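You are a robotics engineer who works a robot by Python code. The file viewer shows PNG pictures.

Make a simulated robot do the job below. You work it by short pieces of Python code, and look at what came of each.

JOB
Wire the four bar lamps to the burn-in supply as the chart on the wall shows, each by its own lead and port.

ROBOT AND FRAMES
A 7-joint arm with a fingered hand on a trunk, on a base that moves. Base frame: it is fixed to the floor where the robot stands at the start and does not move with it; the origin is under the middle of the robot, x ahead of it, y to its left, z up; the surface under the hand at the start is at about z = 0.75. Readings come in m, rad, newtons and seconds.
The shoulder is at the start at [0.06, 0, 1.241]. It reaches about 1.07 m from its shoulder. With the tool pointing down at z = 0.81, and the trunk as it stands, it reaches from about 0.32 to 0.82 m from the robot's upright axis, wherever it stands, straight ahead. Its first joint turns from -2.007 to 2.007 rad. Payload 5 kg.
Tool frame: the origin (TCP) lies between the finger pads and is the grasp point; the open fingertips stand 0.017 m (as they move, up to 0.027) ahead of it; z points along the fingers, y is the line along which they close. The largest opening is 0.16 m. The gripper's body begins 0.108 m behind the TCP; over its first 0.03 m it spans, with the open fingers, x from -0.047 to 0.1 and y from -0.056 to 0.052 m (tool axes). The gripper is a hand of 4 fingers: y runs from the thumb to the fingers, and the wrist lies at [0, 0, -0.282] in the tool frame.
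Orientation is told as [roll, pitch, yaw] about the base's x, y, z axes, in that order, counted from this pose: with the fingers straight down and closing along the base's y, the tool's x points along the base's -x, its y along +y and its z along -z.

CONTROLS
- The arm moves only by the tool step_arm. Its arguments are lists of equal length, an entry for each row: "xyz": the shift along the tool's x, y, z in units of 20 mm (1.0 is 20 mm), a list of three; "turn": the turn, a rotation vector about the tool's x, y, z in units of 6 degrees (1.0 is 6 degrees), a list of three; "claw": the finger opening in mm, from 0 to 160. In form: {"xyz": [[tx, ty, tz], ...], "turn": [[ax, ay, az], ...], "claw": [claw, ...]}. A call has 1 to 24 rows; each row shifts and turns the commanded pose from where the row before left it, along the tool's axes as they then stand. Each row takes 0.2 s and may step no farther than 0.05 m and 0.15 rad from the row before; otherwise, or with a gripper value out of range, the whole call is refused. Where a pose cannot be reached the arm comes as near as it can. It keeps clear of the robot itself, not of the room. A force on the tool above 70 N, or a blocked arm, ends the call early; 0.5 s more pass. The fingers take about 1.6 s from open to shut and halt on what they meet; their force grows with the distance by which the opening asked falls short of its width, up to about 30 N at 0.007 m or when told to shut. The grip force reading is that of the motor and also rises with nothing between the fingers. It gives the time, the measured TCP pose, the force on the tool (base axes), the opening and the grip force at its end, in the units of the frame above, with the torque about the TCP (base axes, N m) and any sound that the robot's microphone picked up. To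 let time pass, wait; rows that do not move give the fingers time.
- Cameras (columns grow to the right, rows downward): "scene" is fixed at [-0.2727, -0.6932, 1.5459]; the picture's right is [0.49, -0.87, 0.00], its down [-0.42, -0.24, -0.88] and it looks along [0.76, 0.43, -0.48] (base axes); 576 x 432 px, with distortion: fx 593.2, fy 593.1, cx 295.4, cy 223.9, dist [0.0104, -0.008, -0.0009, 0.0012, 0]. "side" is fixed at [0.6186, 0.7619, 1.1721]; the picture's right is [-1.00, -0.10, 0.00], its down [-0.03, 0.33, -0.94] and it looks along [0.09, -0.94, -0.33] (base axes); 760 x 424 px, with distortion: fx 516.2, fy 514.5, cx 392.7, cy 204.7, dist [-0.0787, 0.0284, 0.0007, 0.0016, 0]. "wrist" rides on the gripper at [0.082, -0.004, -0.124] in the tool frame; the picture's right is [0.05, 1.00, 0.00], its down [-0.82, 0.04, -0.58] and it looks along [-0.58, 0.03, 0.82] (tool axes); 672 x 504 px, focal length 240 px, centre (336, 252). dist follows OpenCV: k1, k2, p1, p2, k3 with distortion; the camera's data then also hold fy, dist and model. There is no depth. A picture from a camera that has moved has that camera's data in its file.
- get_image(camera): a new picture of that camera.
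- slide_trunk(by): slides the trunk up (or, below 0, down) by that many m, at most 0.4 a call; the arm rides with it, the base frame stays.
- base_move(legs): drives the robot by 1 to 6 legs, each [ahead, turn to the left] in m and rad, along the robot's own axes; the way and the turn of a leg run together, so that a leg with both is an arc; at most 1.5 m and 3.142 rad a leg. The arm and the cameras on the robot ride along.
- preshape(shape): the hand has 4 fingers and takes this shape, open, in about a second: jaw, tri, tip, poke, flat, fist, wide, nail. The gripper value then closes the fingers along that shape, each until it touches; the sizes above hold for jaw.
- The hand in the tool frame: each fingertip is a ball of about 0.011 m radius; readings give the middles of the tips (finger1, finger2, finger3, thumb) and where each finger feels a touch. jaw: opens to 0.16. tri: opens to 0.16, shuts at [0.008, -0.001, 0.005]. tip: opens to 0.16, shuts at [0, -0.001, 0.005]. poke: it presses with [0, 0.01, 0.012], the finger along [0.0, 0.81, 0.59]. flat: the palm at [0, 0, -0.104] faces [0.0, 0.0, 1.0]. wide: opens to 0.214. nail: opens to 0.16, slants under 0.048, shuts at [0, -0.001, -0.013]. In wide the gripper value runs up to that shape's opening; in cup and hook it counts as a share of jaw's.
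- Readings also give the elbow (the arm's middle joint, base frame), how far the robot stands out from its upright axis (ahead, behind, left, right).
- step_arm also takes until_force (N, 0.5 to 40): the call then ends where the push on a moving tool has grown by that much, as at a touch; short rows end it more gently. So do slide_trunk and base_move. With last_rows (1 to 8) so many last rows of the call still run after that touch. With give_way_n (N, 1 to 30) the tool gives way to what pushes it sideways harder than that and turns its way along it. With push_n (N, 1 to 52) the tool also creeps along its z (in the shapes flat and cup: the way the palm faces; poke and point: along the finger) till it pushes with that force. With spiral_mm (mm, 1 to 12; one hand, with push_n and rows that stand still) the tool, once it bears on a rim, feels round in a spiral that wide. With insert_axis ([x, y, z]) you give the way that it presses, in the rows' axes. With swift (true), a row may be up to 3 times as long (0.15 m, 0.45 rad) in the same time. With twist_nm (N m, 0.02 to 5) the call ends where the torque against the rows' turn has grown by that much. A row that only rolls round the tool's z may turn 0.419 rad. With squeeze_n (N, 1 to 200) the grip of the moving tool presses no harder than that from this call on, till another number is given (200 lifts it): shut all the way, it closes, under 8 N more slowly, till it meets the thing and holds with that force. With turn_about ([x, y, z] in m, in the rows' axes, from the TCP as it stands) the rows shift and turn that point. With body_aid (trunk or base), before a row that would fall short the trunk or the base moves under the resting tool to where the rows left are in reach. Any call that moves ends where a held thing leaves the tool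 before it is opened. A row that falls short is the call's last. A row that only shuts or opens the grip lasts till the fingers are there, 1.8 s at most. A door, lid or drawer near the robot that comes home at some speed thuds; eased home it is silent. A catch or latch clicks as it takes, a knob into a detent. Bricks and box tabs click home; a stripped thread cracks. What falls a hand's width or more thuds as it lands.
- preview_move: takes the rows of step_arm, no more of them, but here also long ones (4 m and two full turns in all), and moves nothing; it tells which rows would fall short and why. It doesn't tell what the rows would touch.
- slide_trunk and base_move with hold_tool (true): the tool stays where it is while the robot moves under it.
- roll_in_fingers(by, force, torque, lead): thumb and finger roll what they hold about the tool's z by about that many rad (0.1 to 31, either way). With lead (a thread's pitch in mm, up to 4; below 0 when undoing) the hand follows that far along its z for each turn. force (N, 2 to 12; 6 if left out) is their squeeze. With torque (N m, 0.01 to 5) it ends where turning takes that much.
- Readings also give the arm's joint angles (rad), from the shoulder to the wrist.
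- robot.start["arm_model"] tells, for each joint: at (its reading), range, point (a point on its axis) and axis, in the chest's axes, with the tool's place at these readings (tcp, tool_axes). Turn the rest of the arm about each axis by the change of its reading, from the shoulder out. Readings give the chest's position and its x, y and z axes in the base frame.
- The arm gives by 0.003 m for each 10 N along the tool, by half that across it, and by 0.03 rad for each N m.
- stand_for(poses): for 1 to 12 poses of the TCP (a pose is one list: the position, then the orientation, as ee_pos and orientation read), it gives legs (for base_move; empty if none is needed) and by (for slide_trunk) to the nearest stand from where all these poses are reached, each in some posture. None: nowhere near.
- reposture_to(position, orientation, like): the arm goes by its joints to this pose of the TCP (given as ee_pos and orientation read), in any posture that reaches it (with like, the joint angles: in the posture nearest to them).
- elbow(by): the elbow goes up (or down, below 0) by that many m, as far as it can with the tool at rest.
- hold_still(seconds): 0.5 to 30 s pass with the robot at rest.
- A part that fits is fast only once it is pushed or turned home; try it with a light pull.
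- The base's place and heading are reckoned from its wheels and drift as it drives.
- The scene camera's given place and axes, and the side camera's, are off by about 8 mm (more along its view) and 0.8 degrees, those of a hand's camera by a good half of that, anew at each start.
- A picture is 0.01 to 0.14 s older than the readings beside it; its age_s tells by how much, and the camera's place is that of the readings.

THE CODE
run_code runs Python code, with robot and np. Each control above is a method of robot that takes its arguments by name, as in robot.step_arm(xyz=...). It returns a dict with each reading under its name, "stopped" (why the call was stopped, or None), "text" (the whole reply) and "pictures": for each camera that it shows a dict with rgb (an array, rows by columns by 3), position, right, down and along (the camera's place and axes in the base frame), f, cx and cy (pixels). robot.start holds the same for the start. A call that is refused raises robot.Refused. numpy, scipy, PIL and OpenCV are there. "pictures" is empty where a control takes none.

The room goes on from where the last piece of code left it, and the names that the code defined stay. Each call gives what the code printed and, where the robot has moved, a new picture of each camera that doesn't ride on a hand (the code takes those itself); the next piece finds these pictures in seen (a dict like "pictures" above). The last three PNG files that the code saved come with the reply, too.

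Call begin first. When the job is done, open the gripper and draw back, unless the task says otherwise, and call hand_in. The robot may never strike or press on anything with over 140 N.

Request:
begin()

```text
The code runs in /workdir/runs/start0.
time: 0.0
ee_pos: [0.5415, 0.0646, 1.0596]
orientation: [0.002, 0.001, -0.001]
contact_force: [0.4, 0.7, -0.2]
ft_torque: [0.0, -0.02, -0.01]
grip_width: 0.16
gripper_force: 0.0
shape: jaw
fingertips: [[0.0309, 0.0899, 0.0065], [0.0001, 0.0906, 0.0073], [-0.0296, 0.089, 0.0067], [-0.0001, -0.0924, 0.0048]]
joint angles: [-0.037, 0.372, 0.11, 1.976, -0.302, 0.93, -1.637]
elbow: [0.2367, 0.0086, 1.5865]
trunk travel left (down, up): [-0.85, 0.14]
robot x, y, heading: [-0.0013, 0.0011, -0.002]
stands out: [0.6, 0.302, 0.345, 0.345]
chest position: [0.0009, 0.0006, 1.2414]
chest axes: [[1.0, 0.0, 0.0], [0.0, 1.0, -0.0001], [0.0, 0.0001, 1.0]]
at 0 s; pictures: scene, side
```

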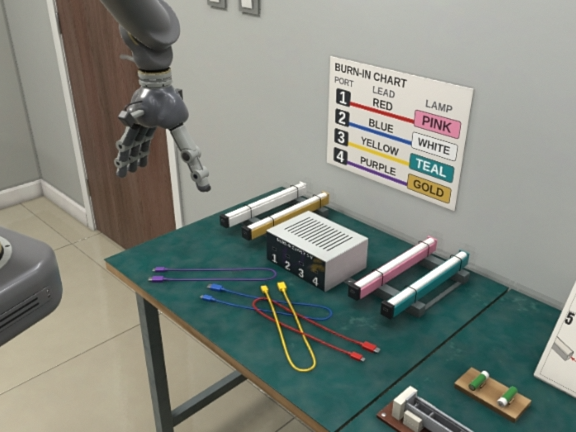

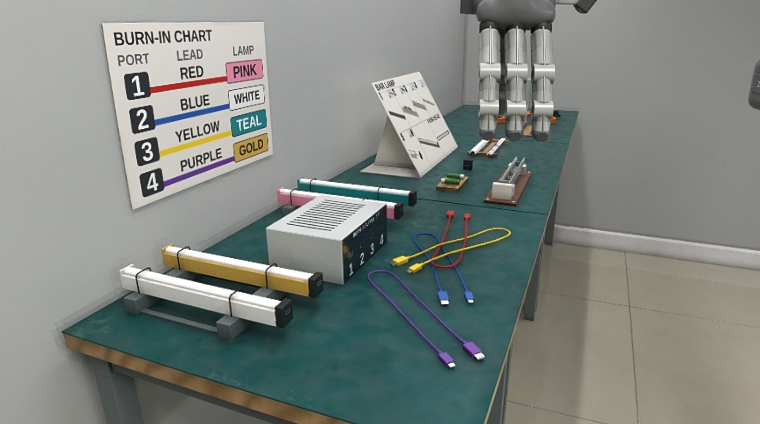

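```python
import numpy as np, cv2
from PIL import Image
print(robot.start.keys())
print(robot.start['arm_model'])
r=robot.get_image(camera='wrist')
print(r.keys()); print(r['text'])
p=r['pictures']['wrist']
print({k:v for k,v in p.items() if k!='rgb'})
Image.fromarray(p['rgb']).resize((1344,1008),Image.LANCZOS).save('w.png')
s=robot.start['pictures']
for c in s: print({k:v for k,v in s[c].items() if k!='rgb'})
Image.fromarray(s['scene']['rgb'][160:400,120:500]).resize((1520,960),Image.LANCZOS).save('a.png')
Image.fromarray(s['side']['rgb'][160:400,100:540]).resize((1540,840),Image.LANCZOS).save('b.png')
```

```text
dict_keys(['stopped', 'text', 'time', 'ee_pos', 'orientation', 'contact_force', 'ft_torque', 'grip_width', 'gripper_force', 'shape', 'fingertips', 'joint angles', 'elbow', 'trunk travel left (down, up)', 'robot x, y, heading', 'stands out', 'chest position', 'chest axes', 'pictures', 'arm_model'])
{'at': [-0.037, 0.37158, 0.11065, 1.97519, -0.30177, 0.92991, -1.63729], 'range': [[-1.95477, 1.95477], [-0.31416, 2.70526], [-2.56563, 2.56563], [0.03491, 2.56563], [-2.86234, 2.86234], [-2.86234, 2.86234], [-3.00197, 3.00197]], 'point': [[0.0599, -0.0001, -0.0999], [0.0599, -0.0001, 0.0001], [0.1021, 0.0015, 0.1082], [0.2368, 0.0108, 0.3463], [0.3529, 0.0296, 0.2867], [0.5411, 0.0638, 0.1], [0.5411, 0.0638, 0.03]], 'axis': [[0.0, 0.0001, -1.0], [-0.0371, 0.9993, 0.0001], [0.3629, 0.0134, 0.9317], [-0.1397, 0.9894, 0.0402], [0.7043, 0.1278, -0.6983], [0.0576, 0.8641, -0.5], [0.0002, 0.0002, -1.0]], 'slides': [False, False, False, False, False, False, False], 'tcp': [0.5412, 0.0638, -0.1817], 'tool_axes': [[-1.0, 0.0, -0.0002], [0.0, 1.0, 0.0002], [0.0002, 0.0002, -1.0]]}
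dict_keys(['stopped', 'text', 'taken', 'pictures'])
taken
{'position': array([0.4606, 0.0593, 1.1825]), 'right': array([-0.0513,  0.9987,  0.001 ]), 'down': array([0.8155, 0.0413, 0.5772]), 'along': array([ 0.5765,  0.0303, -0.8166]), 'f': 240.5, 'cx': 336.0, 'cy': 252.0, 'age_s': 0.083}
{'position': array([-0.2727, -0.6932,  1.5459]), 'right': array([ 0.4927, -0.8702,  0.    ]), 'down': array([-0.4156, -0.2353, -0.8786]), 'along': array([ 0.7645,  0.4329, -0.4776]), 'f': 593.2, 'cx': 295.4, 'cy': 223.9, 'fy': 593.1, 'dist': array([ 0.0104, -0.008 , -0.0009,  0.0012,  0.    ]), 'model': 'radial', 'age_s': 0.092}
{'position': array([0.4606, 0.0593, 1.1825]), 'right': array([-0.0513,  0.9987,  0.001 ]), 'down': array([0.8155, 0.0413, 0.5772]), 'along': array([ 0.5765,  0.0303, -0.8166]), 'f': 240.5, 'cx': 336.0, 'cy': 252.0, 'age_s': 0.083}
{'position': array([0.6186, 0.7619, 1.1721]), 'right': array([-0.9953, -0.0973,  0.    ]), 'down': array([-0.0319,  0.327 , -0.9445]), 'along': array([ 0.0919, -0.94  , -0.3285]), 'f': 516.2, 'cx': 392.7, 'cy': 204.7, 'fy': 514.5, 'dist': array([-0.0787,  0.0284,  0.0007,  0.0016,  0.    ]), 'model': 'radial', 'age_s': 0.098}
at 0 s; pictures: w.png, a.png, b.png
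```

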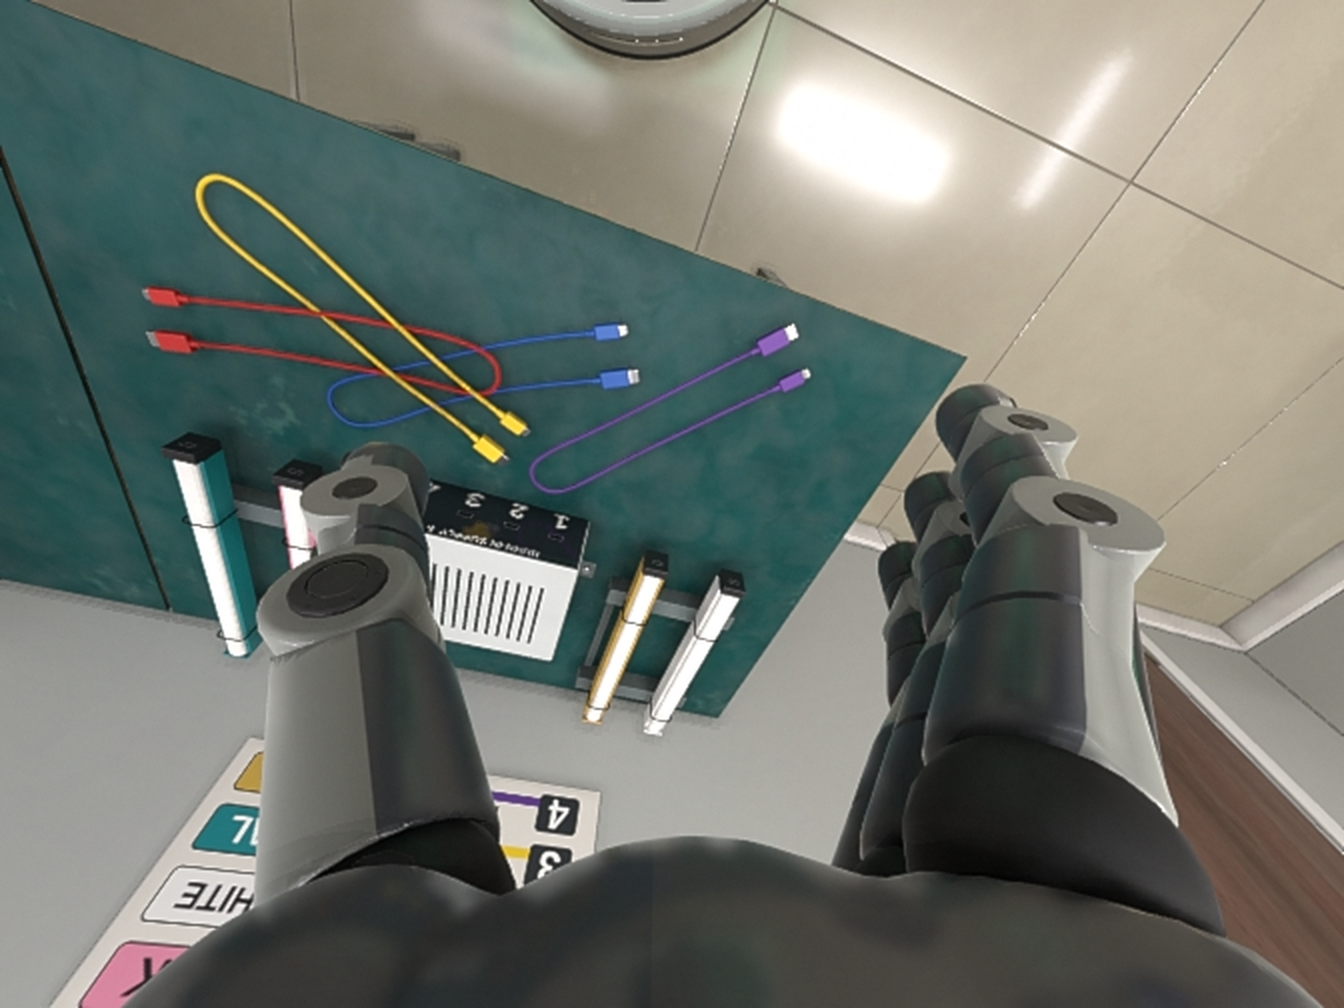

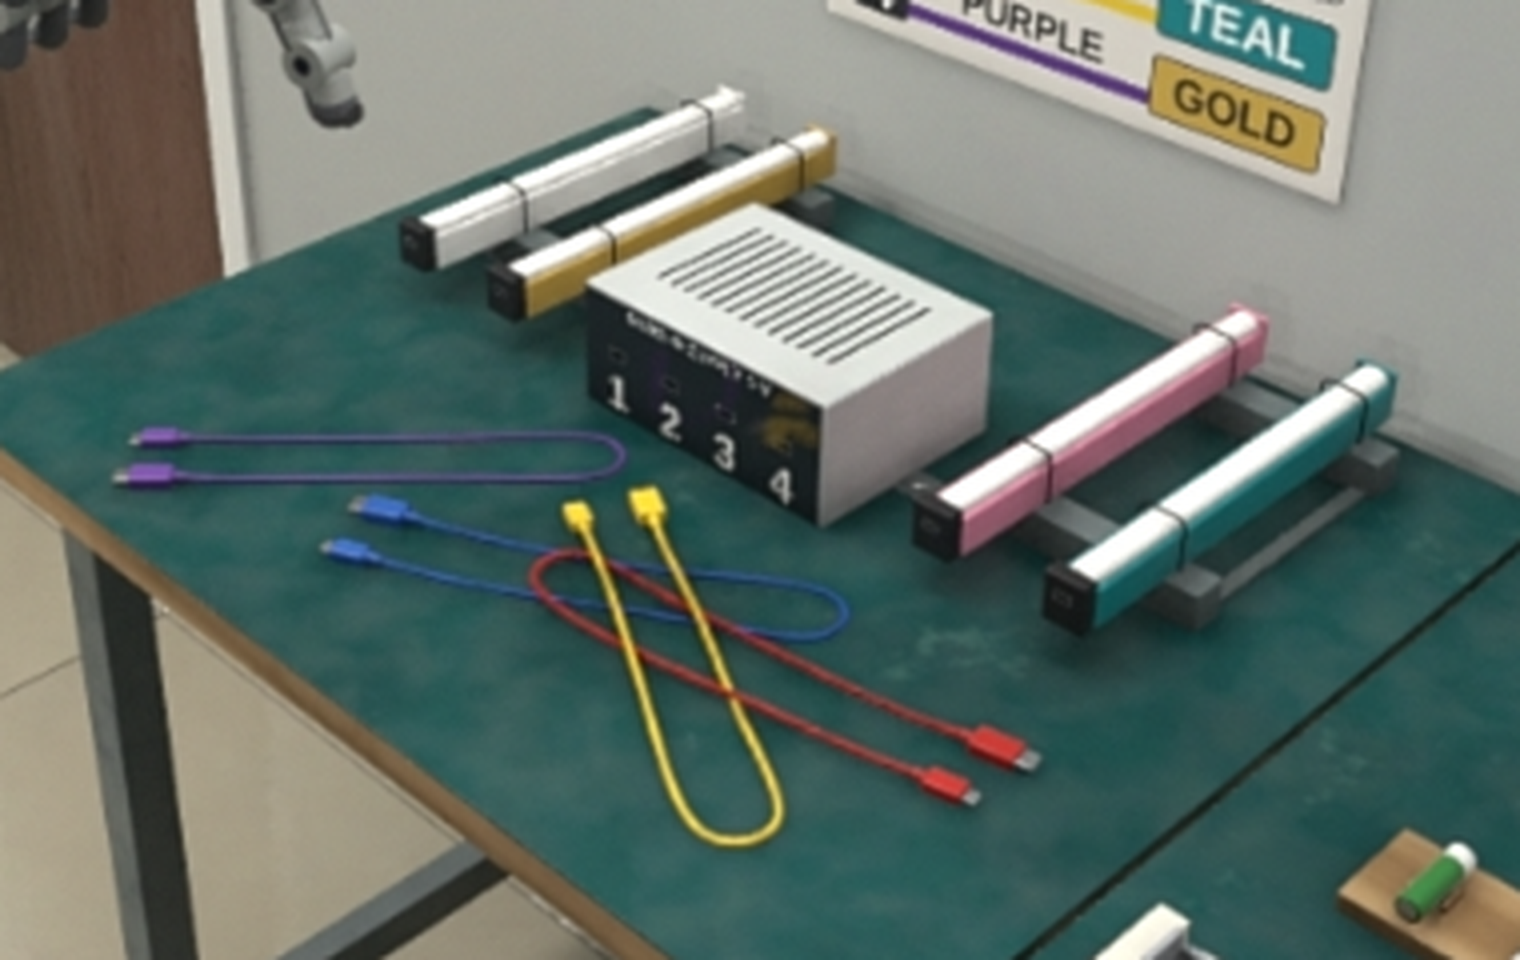

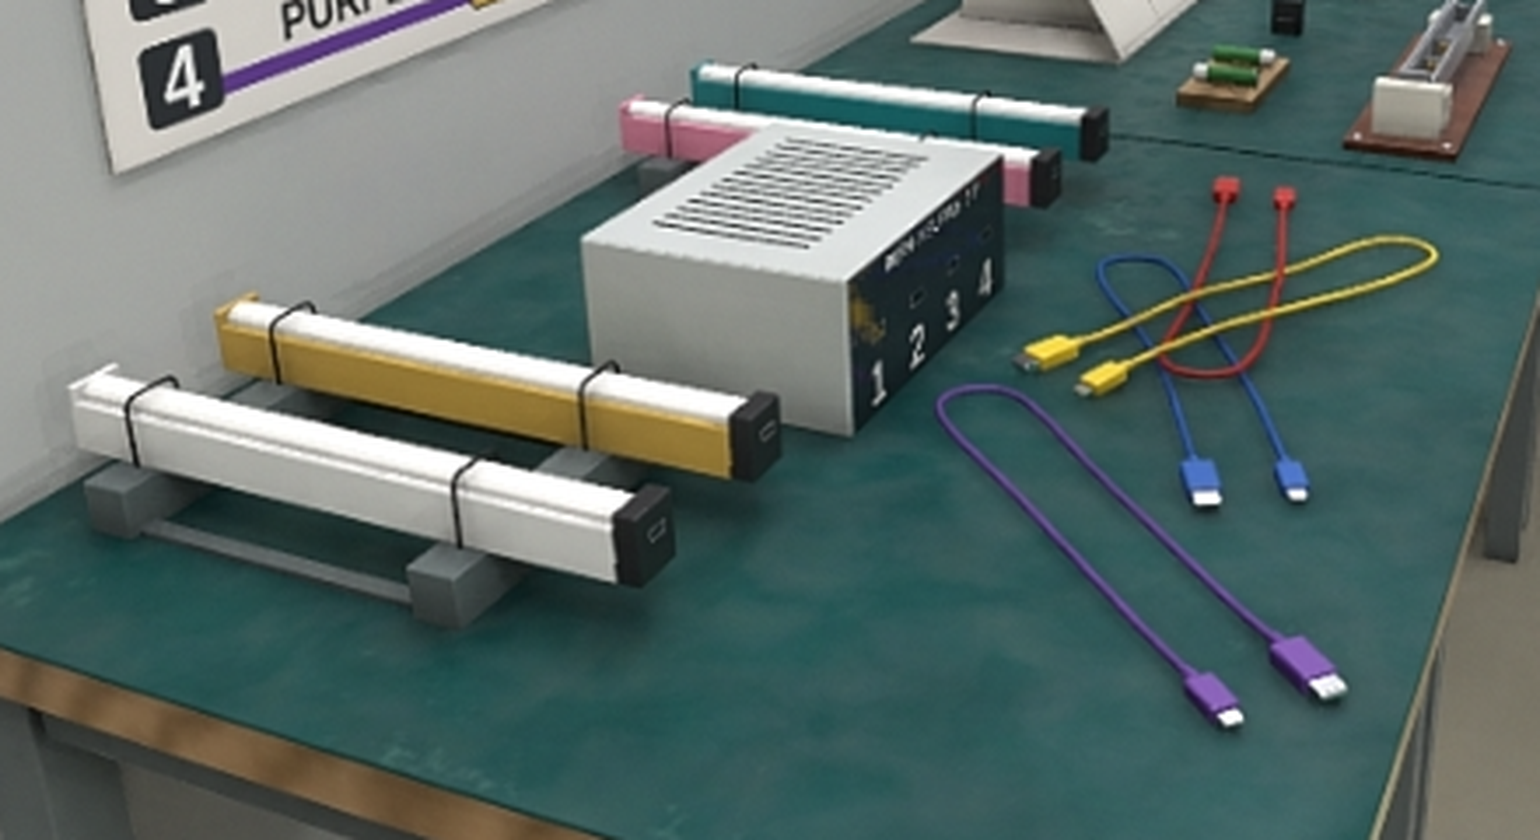

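```python
from scipy.spatial.transform import Rotation as Rot
from scipy.optimize import least_squares
np.set_printoptions(precision=4,suppress=True,linewidth=160)
R0=np.diag([-1.,1,-1])
def o2R(o): return Rot.from_euler('xyz',o).as_matrix()@R0
def R2o(R): return Rot.from_matrix(R@R0.T).as_euler('xyz')
def camR(c):
    M=np.array([c['right'],c['down'],c['along']],float)
    u,s,vt=np.linalg.svd(M); return u@vt
def camK(c): return np.array([[c['f'],0,c['cx']],[0,c.get('fy',c['f']),c['cy']],[0,0,1.]])
def camD(c): return np.array(c.get('dist',np.zeros(5)),float)
def ray(c,uv):
    n=cv2.undistortPoints(np.array([[uv]],float),camK(c),camD(c))[0,0]
    d=camR(c).T@np.array([n[0],n[1],1]); return np.array(c['position'],float),d/np.linalg.norm(d)
def proj(c,P):
    P=np.atleast_2d(np.array(P,float)); Q=(P-c['position'])@camR(c).T
    return cv2.projectPoints(Q,np.zeros(3),np.zeros(3),camK(c),camD(c))[0][:,0]
def onz(c,uv,z):
    o,d=ray(c,uv); return o+d*(z-o[2])/d[2]
def tri(obs):
    A=np.zeros((3,3));b=np.zeros(3)
    for c,uv in obs:
        o,d=ray(c,uv);M=np.eye(3)-np.outer(d,d);A+=M;b+=M@o
    P=np.linalg.solve(A,b)
    return P,[np.round(proj(c,P)[0]-uv,1) for c,uv in obs]
S0=robot.start['pictures']; W0=p
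sa=lambda x,y:((x+.5)/4-.5+120,(y+.5)/4-.5+160)
sb=lambda x,y:((x+.5)/3.5-.5+100,(y+.5)/3.5-.5+160)
sw=lambda x,y:((x+.5)/2-.5,(y+.5)/2-.5)
pts={'p1':((618,354),(880,330),(556,537)),'p2':((671,383),(917,298),(511,525)),'p3':((727,413),(953,264),(465,513)),
'white':((412,243),(656,531),(731,581)),'gold':((500,291),(767,432),(655,563)),'teal':((1062,598),(1100,133),(189,445)),'pink':((930,526),(1052,177),(297,471)),
'purA':((150,474),(1305,660),(775,342)),'purC':((160,436),(1210,692),(792,382)),'bluA':((385,510),(1200,474),(615,379)),'bluC':((350,550),(1291,474),(607,332)),
'yelA':((646,503),(1054,351),(488,448)),'yelC':((577,515),(1104,376),(512,424)),'redA':((995,745),(1226,189),(175,342)),'redC':((945,784),(1285,197),(164,297))}
P0={}
for k,(a,b,w) in pts.items():
    P,e=tri([(S0['scene'],sa(*a)),(S0['side'],sb(*b)),(W0,sw(*w))]);P0[k]=P;print(k,P,e)
for uv in [(0,0),(966,356),(720,716),(0,580)]: print(onz(W0,sw(*uv),0.75))
```

```text
p1 [ 0.7724 -0.0404  0.8045] [array([-0.6,  2. ]), array([-1.9, -3. ]), array([ 0.8, -0.4])]
p2 [ 0.7607 -0.0842  0.8032] [array([-0.7,  2.1]), array([-1.7, -2.9]), array([ 0.8, -0.3])]
p3 [ 0.7482 -0.1282  0.8034] [array([-1.1,  1.9]), array([-1.8, -2.3]), array([ 0.1, -0.2])]
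white [0.8292 0.1488 0.8013] [array([0.7, 2.8]), array([-1.4, -4.7]), array([2.8, 0.2])]
gold [0.8042 0.0636 0.8025] [array([0.4, 2.4]), array([-1.6, -4.3]), array([ 2.3, -0.4])]
teal [ 0.6843 -0.3621  0.8006] [array([-1.2,  1.1]), array([-2.1, -1.1]), array([-1.4, -1.4])]
pink [ 0.7081 -0.2761  0.8007] [array([-1.2,  1.5]), array([-1.9, -1.5]), array([-0.6, -0.8])]
purA [0.5757 0.1595 0.7651] [array([0.1, 2.4]), array([-5.1, -4.8]), array([ 3.7, -2.5])]
purC [0.6113 0.1819 0.764 ] [array([0.5, 2.4]), array([-4.4, -5. ]), array([ 3.8, -1.9])]
bluA [0.6156 0.0197 0.766 ] [array([-0.1,  1.4]), array([-3.2, -3.2]), array([ 1.9, -2.2])]
bluC [0.5746 0.014  0.7652] [array([-0.2,  1.6]), array([-3.7, -3.4]), array([ 2.2, -2.7])]
yelA [ 0.6931 -0.1066  0.7662] [array([-0.8,  1.8]), array([-2.5, -3.1]), array([ 1. , -1.3])]
yelC [ 0.665  -0.0786  0.7663] [array([-0.3,  1.4]), array([-2.5, -3.1]), array([ 1.4, -1.8])]
redA [ 0.6024 -0.362   0.7639] [array([-1.4,  0.8]), array([-2.8, -0.9]), array([-2.1, -2.7])]
redC [ 0.5649 -0.3518  0.7631] [array([-1.4,  0.7]), array([-3.1, -0.8]), array([-2.4, -3.5])]
[ 0.3976 -0.3689  0.75  ]
[0.5882 0.3321 0.75  ]
[1.1755 0.1724 0.75  ]
[ 0.9221 -0.7491  0.75  ]
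at 0 s; pictures: none, as the robot has not moved
```

```python
r=robot.base_move(legs=[[0.09,0]]); print(r['text'])
r=robot.preshape(shape='nail'); print(r['text'])
ims=[]
for cl in (60,30,16,0):
    r=robot.step_arm(xyz=[[0,0,0]],turn=[[0,0,0]],claw=[cl]); print(cl,r['grip_width'],r['fingertips'],r['ee_pos'])
    w=robot.get_image(camera='wrist')['pictures']['wrist']; s=robot.get_image(camera='scene')['pictures']['scene']
    ims.append((w['rgb'],s['rgb']))
print(r['text'])
Image.fromarray(np.vstack([np.hstack([ims[0][0],ims[1][0]]),np.hstack([ims[2][0],ims[3][0]])])).save('w.png')
Image.fromarray(np.hstack([i[1][20:230,110:290] for i in ims])).resize((1800,525),Image.LANCZOS).save('a.png')
```

```text
time: 1.5
ee_pos: [0.6296, 0.0631, 1.0593]
orientation: [0.002, 0.001, -0.003]
contact_force: [-0.2, -0.8, -0.5]
ft_torque: [0.01, -0.02, 0.02]
grip_width: 0.16
gripper_force: 0.0
shape: jaw
fingertips: [[0.0309, 0.0899, 0.0065], [0.0001, 0.0906, 0.0073], [-0.0296, 0.089, 0.0067], [-0.0001, -0.0924, 0.0048]]
joint angles: [-0.037, 0.372, 0.11, 1.976, -0.302, 0.93, -1.637]
elbow: [0.3253, 0.0078, 1.5864]
trunk travel left (down, up): [-0.85, 0.14]
robot x, y, heading: [0.0896, 0.0003, 0.002]
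stands out: [0.6, 0.302, 0.345, 0.345]
chest position: [0.0878, 0.0001, 1.2414]
chest axes: [[1.0, -0.0013, 0.0004], [0.0013, 1.0, -0.0001], [-0.0004, 0.0001, 1.0]]
time: 2.4
ee_pos: [0.6299, 0.0631, 1.0591]
orientation: [0.002, 0.001, -0.003]
contact_force: [0.0, -0.1, 0.6]
ft_torque: [0.02, 0.0, 0.01]
grip_width: 0.16
gripper_force: 0.1
shape: nail
fingertips: [[0.0298, 0.1234, -0.014], [0.0001, 0.0906, 0.0073], [-0.0299, 0.1238, -0.0142], [-0.0006, -0.0933, 0.0038]]
joint angles: [-0.037, 0.372, 0.11, 1.976, -0.302, 0.93, -1.637]
elbow: [0.3253, 0.0078, 1.5864]
trunk travel left (down, up): [-0.85, 0.14]
robot x, y, heading: [0.0895, 0.0003, 0.002]
stands out: [0.6, 0.302, 0.345, 0.345]
chest position: [0.0882, 0.0001, 1.2414]
chest axes: [[1.0, -0.0013, -0.0001], [0.0013, 1.0, -0.0001], [0.0001, 0.0001, 1.0]]
60 0.0605 [[0.0296, 0.1216, -0.0115], [-0.0002, 0.0384, -0.0027], [-0.0294, 0.1205, -0.0115], [0.0, -0.043, -0.0019]] [0.6299, 0.0631, 1.0591]
30 0.0308 [[0.0299, 0.1191, -0.0096], [0.0002, 0.0254, -0.0118], [-0.0297, 0.1194, -0.0099], [-0.0002, -0.0283, -0.0135]] [0.6299, 0.0631, 1.0591]
16 0.0149 [[0.03, 0.1228, -0.0125], [-0.0002, 0.0173, -0.0123], [-0.0302, 0.1224, -0.0126], [0.0004, -0.0217, -0.0139]] [0.6299, 0.0631, 1.0591]
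0 0.0 [[0.03, 0.1161, -0.0067], [-0.0006, 0.0059, -0.0116], [-0.0297, 0.1154, -0.0069], [-0.0001, -0.0112, -0.0143]] [0.6299, 0.0631, 1.0591]
time: 9.0
ee_pos: [0.6299, 0.0631, 1.0591]
orientation: [0.002, 0.001, -0.003]
contact_force: [-0.3, -0.2, 0.3]
mean force: [-0.19, 0.15, -0.05]
ft_torque: [-0.02, 0.0, -0.03]
grip_width: 0.0
gripper_force: 30.2
shape: nail
fingertips: [[0.03, 0.1161, -0.0067], [-0.0006, 0.0059, -0.0116], [-0.0297, 0.1154, -0.0069], [-0.0001, -0.0112, -0.0143]]
joint angles: [-0.037, 0.372, 0.11, 1.976, -0.302, 0.93, -1.637]
elbow: [0.3253, 0.0078, 1.5864]
joints allow a turn about the tool's z of: [6.283, -1.92]
trunk travel left (down, up): [-0.85, 0.14]
robot x, y, heading: [0.0895, 0.0003, 0.002]
stands out: [0.6, 0.302, 0.345, 0.345]
chest position: [0.0882, 0.0001, 1.2414]
chest axes: [[1.0, -0.0013, -0.0001], [0.0013, 1.0, -0.0001], [0.0001, 0.0001, 1.0]]
at 9 s; pictures: scene, side, w.png, a.png
```

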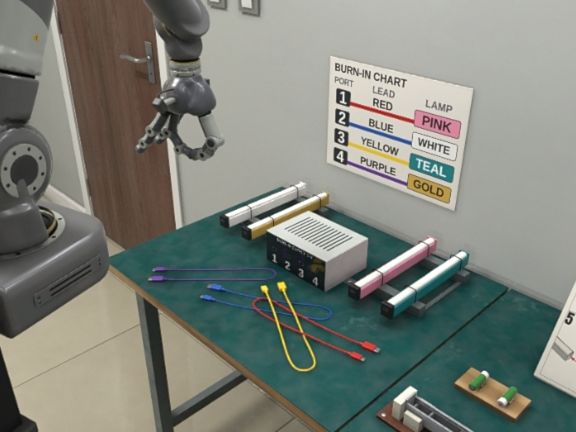

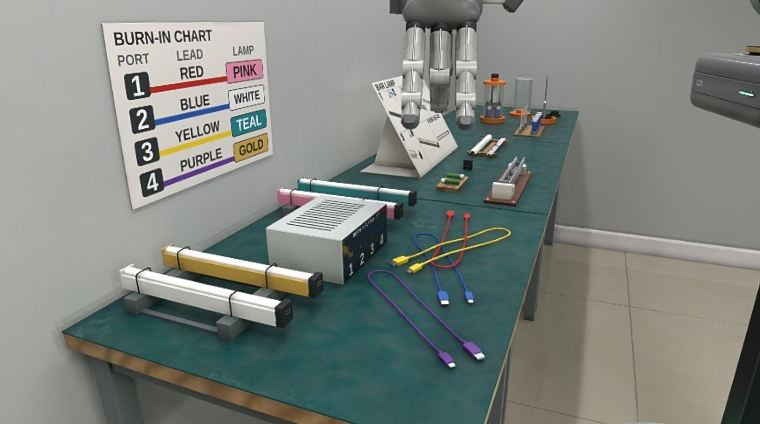

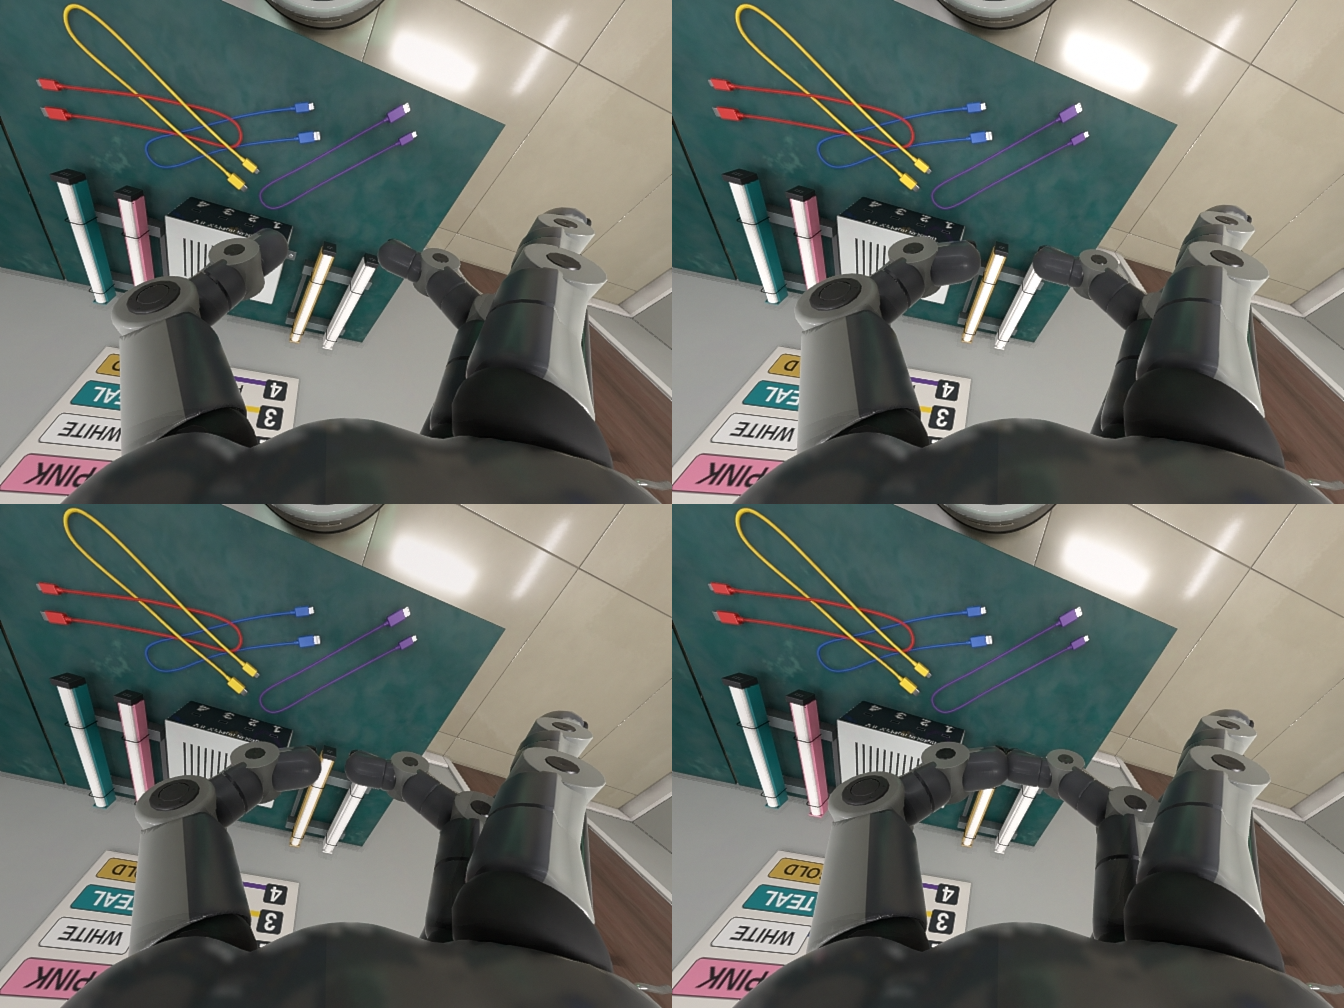

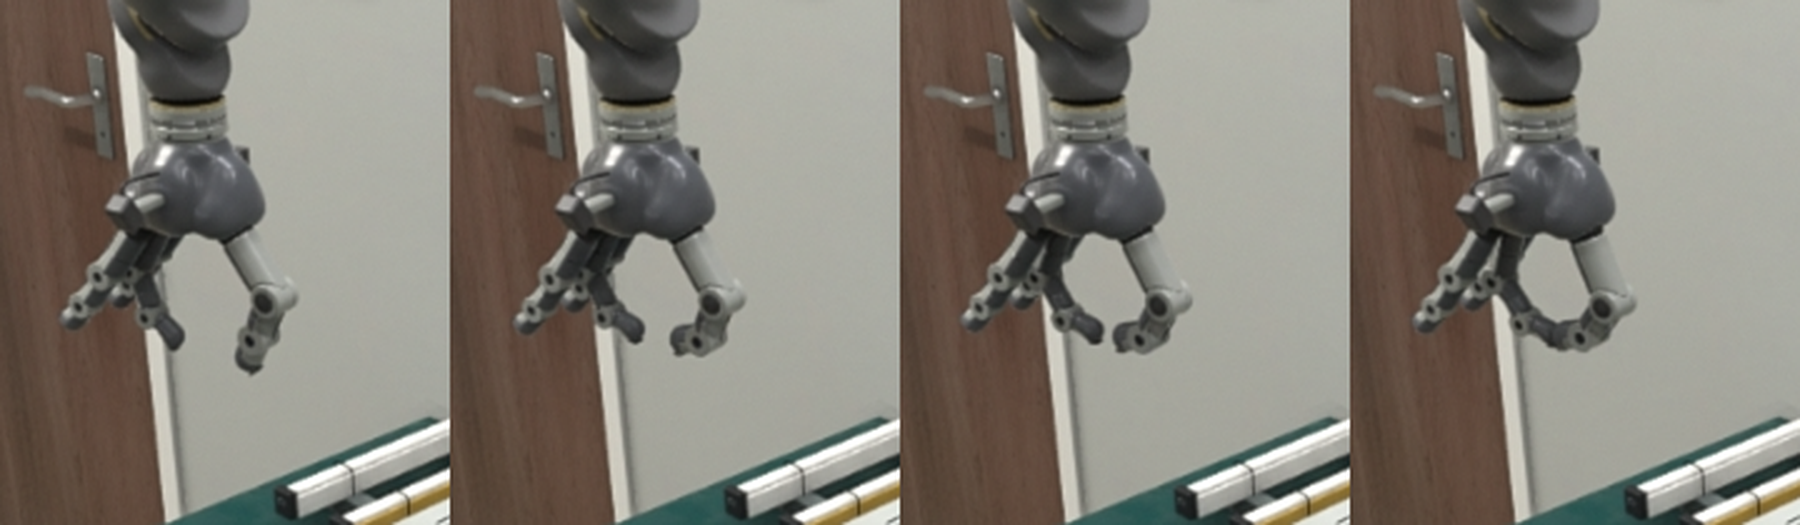

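```python
import pickle
ST={'r':r,'claw':0}
def upd(r):
    if 'ee_pos' in r: ST['r']=r
    return r
def pose(): r=ST['r']; return np.array(r['ee_pos'],float),o2R(r['orientation'])
def brief(r):
    ex=[l for l in r['text'].split('\n') if not any(l.startswith(k) for k in ('time','ee_pos','orientation','contact_force','ft_torque','grip_width','gripper_force','shape','fingertips','joint angles','elbow','trunk travel','robot x','stands out','chest','joints allow'))]
    print('t',r['time'],'pos',r['ee_pos'],'ori',r['orientation'],'F',r['contact_force'],'T',r['ft_torque'],'w',r['grip_width'],'gf',r['gripper_force'],'stop:',r['stopped'],ex)
def rows_to(p0,Ra,p1,Rb,step=0.03,astep=0.1,n=None):
    rv=Rot.from_matrix(Ra.T@Rb).as_rotvec(); d=p1-p0
    if n is None: n=max(1,int(np.ceil(max(np.linalg.norm(d)/step,np.linalg.norm(rv)/astep))))
    xyz=[];turn=[];R=Ra.copy()
    for i in range(n):
        xyz.append((R.T@d/n/0.02).tolist());turn.append((np.degrees(rv/n)/6).tolist());R=R@Rot.from_rotvec(rv/n).as_matrix()
    return xyz,turn
def goto(p1,Rb=None,claw=None,step=0.025,astep=0.1,quiet=False,**kw):
    p0,Ra=pose(); p1=np.array(p1,float)
    if Rb is None: Rb=Ra
    if claw is not None: ST['claw']=claw
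    xyz,turn=rows_to(p0,Ra,p1,Rb,step,astep)
    for i in range(0,len(xyz),24):
        r=upd(robot.step_arm(xyz=xyz[i:i+24],turn=turn[i:i+24],claw=[ST['claw']]*len(xyz[i:i+24]),**kw))
        if r['stopped']: break
    if not quiet or r['stopped']: brief(r)
    return r
def prev(p1,Rb):
    p0,Ra=pose(); xyz,turn=rows_to(p0,Ra,np.array(p1,float),Rb,n=12)
    return robot.preview_move(xyz=xyz,turn=turn,claw=[ST['claw']]*12)['text']
def grip(c,n=1,**kw):
    ST['claw']=c; r=upd(robot.step_arm(xyz=[[0,0,0]]*n,turn=[[0,0,0]]*n,claw=[c]*n,**kw)); return r
def Rt(yaw,pitch=0,roll=0):
    # degrees; pitch>0: fingers point forward-down
    return Rot.from_euler('z',yaw,degrees=True).as_matrix()@Rot.from_euler('x',roll,degrees=True).as_matrix()@Rot.from_euler('y',-pitch,degrees=True).as_matrix()@R0
SH=[]
def shot(settle=True):
    if settle: upd(robot.hold_still(seconds=0.5))
    c=dict(robot.get_image(camera='wrist')['pictures']['wrist']); c['tcp'],c['R']=pose(); c['tips']=np.array(ST['r']['fingertips']); SH.append(c); c['id']=len(SH)-1; return c
def save(img,name,s=1,box=None,flip=False):
    if box is not None: x0,y0,x1,y1=[int(v) for v in box]; img=img[max(y0,0):y1,max(x0,0):x1]
    if flip: img=img[::-1,::-1]
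    im=Image.fromarray(np.ascontiguousarray(img)); im.resize((int(im.width*s),int(im.height*s)),Image.BICUBIC).save(name)
r=upd(robot.preshape(shape='tip')); ST['claw']=160
for cl in (30,16):
    r=grip(cl); print(r['fingertips'])
c1=shot()
r=upd(robot.preshape(shape='tri')); 
for cl in (30,16):
    r=grip(cl); print(r['fingertips'])
c2=shot()
r=upd(robot.preshape(shape='jaw')); ST['claw']=160
save(np.hstack([c1['rgb'],c2['rgb']]),'a.png')
print(Rt(-15.5,30))
r=goto([0.66,-0.08,0.90],Rt(-15.5,15))
c=shot(); save(c['rgb'],'w.png',2,flip=True)
```

```text
[[0.0303, 0.1233, -0.0132], [-0.0002, 0.0253, 0.006], [-0.0294, 0.1212, -0.0124], [0.0, -0.0283, 0.0037]]
[[0.0311, 0.1204, -0.0108], [0.0002, 0.0172, 0.006], [-0.0295, 0.1179, -0.0094], [0.0002, -0.0198, 0.0046]]
[[0.0301, 0.0206, 0.0048], [0.0003, 0.0203, 0.0045], [-0.0301, 0.1221, -0.0135], [-0.0004, -0.0234, 0.0023]]
[[0.0298, 0.0165, 0.0058], [0.0004, 0.0184, 0.0059], [-0.0301, 0.1188, -0.0092], [0.0001, -0.019, 0.0029]]
[[-0.8345  0.2672  0.4818]
 [ 0.2314  0.9636 -0.1336]
 [-0.5     0.     -0.866 ]]
t 23.7 pos [0.6598, -0.0812, 0.9017] ori [-0.004, -0.26, -0.269] F [-0.2, 0.6, 1.1] T [0.01, 0.01, 0.01] w 0.1598 gf 0.0 stop: None []
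at 24 s; pictures: scene, side, a.png, w.png
```

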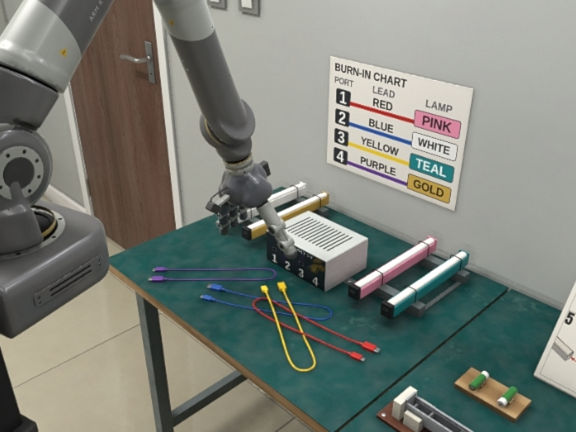

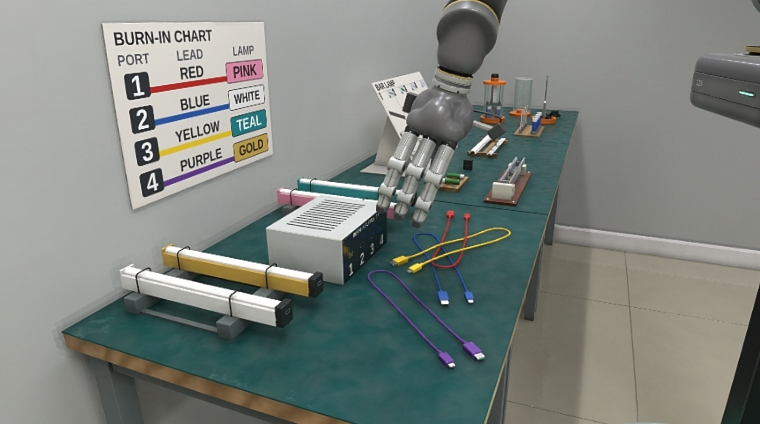

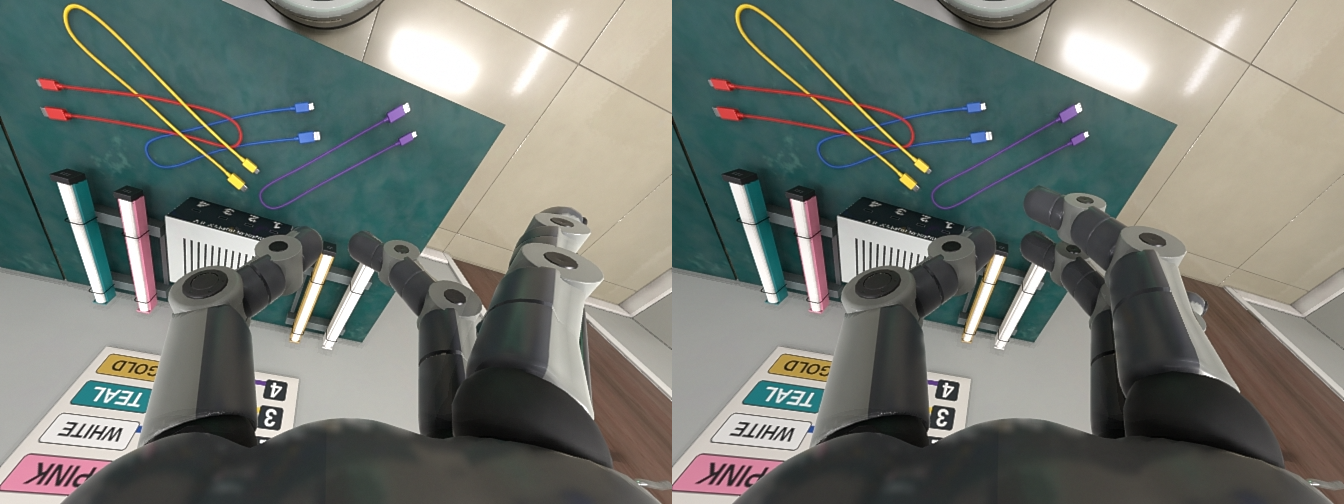

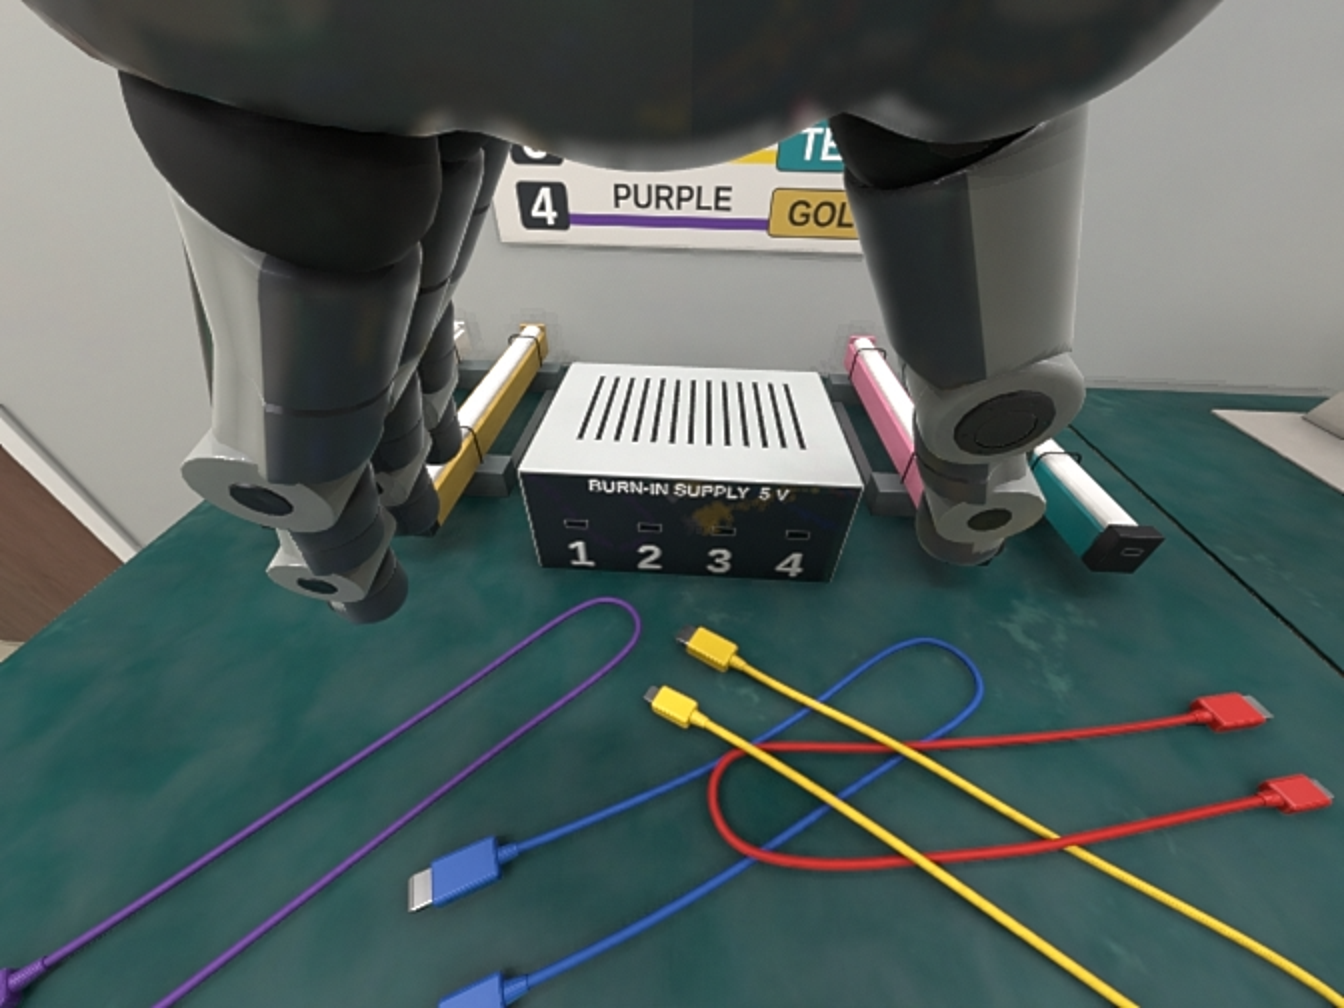

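```python
CAL=[c]
for pos,o in [([0.70,-0.09,0.88],(-15.5,40,0)),([0.70,-0.05,0.88],(-40,30,0)),([0.70,-0.12,0.88],(10,30,0)),([0.72,-0.09,0.90],(-15.5,5,0)),([0.72,-0.09,0.90],(-15.5,10,15)),([0.72,-0.09,0.90],(-15.5,10,-15)),
              ([0.66,-0.28,0.86],(-15.5,30,0)),([0.66,-0.30,0.86],(-15.5,0,0)),([0.62,-0.30,0.86],(-55,0,0))]:
    r=goto(pos,Rt(*o),quiet=True); CAL.append(shot()); print(r['ee_pos'],r['joint angles'],r['contact_force'])
    if r['stopped']: break
save(CAL[1]['rgb'],'w.png',2,flip=True)
save(CAL[7]['rgb'],'a.png',2,flip=True)
save(CAL[9]['rgb'],'b.png',2,flip=True)
```

```text
[0.699, -0.0884, 0.879] [-0.094, 0.81, -0.208, 2.253, 0.209, -0.679, -1.159] [-0.3, 0.2, 0.4]
[0.7018, -0.0514, 0.8825] [-0.536, 0.853, -0.497, 2.093, 0.658, -0.103, -1.236] [-0.7, 0.2, 0.2]
[0.7002, -0.1193, 0.879] [0.525, 0.778, 0.216, 2.11, -0.538, -0.248, -1.47] [-0.5, -0.3, -0.4]
[0.7184, -0.0901, 0.8998] [0.276, 0.796, 0.162, 1.765, -0.405, 0.595, -1.407] [1.0, 0.0, -0.5]
[0.721, -0.0892, 0.8992] [0.625, 0.829, 0.435, 1.854, -0.25, 0.398, -1.59] [0.2, 0.4, 0.2]
[0.7202, -0.0908, 0.9005] [-0.113, 0.805, -0.162, 1.792, -0.529, 0.557, -1.127] [0.8, 0.7, -0.4]
[0.66, -0.2796, 0.8594] [0.506, 0.824, -0.077, 2.066, -0.565, -0.372, -1.059] [0.8, 0.5, -0.6]
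[0.6611, -0.298, 0.858] [0.878, 1.009, 0.496, 1.593, -0.881, 0.838, -1.587] [-0.8, -0.2, 0.4]
[0.6197, -0.299, 0.8602] [0.845, 0.909, 0.363, 1.733, -0.702, 0.691, -0.963] [0.3, -0.2, 0.1]
at 44 s; pictures: scene, side, w.png, a.png, b.png
```

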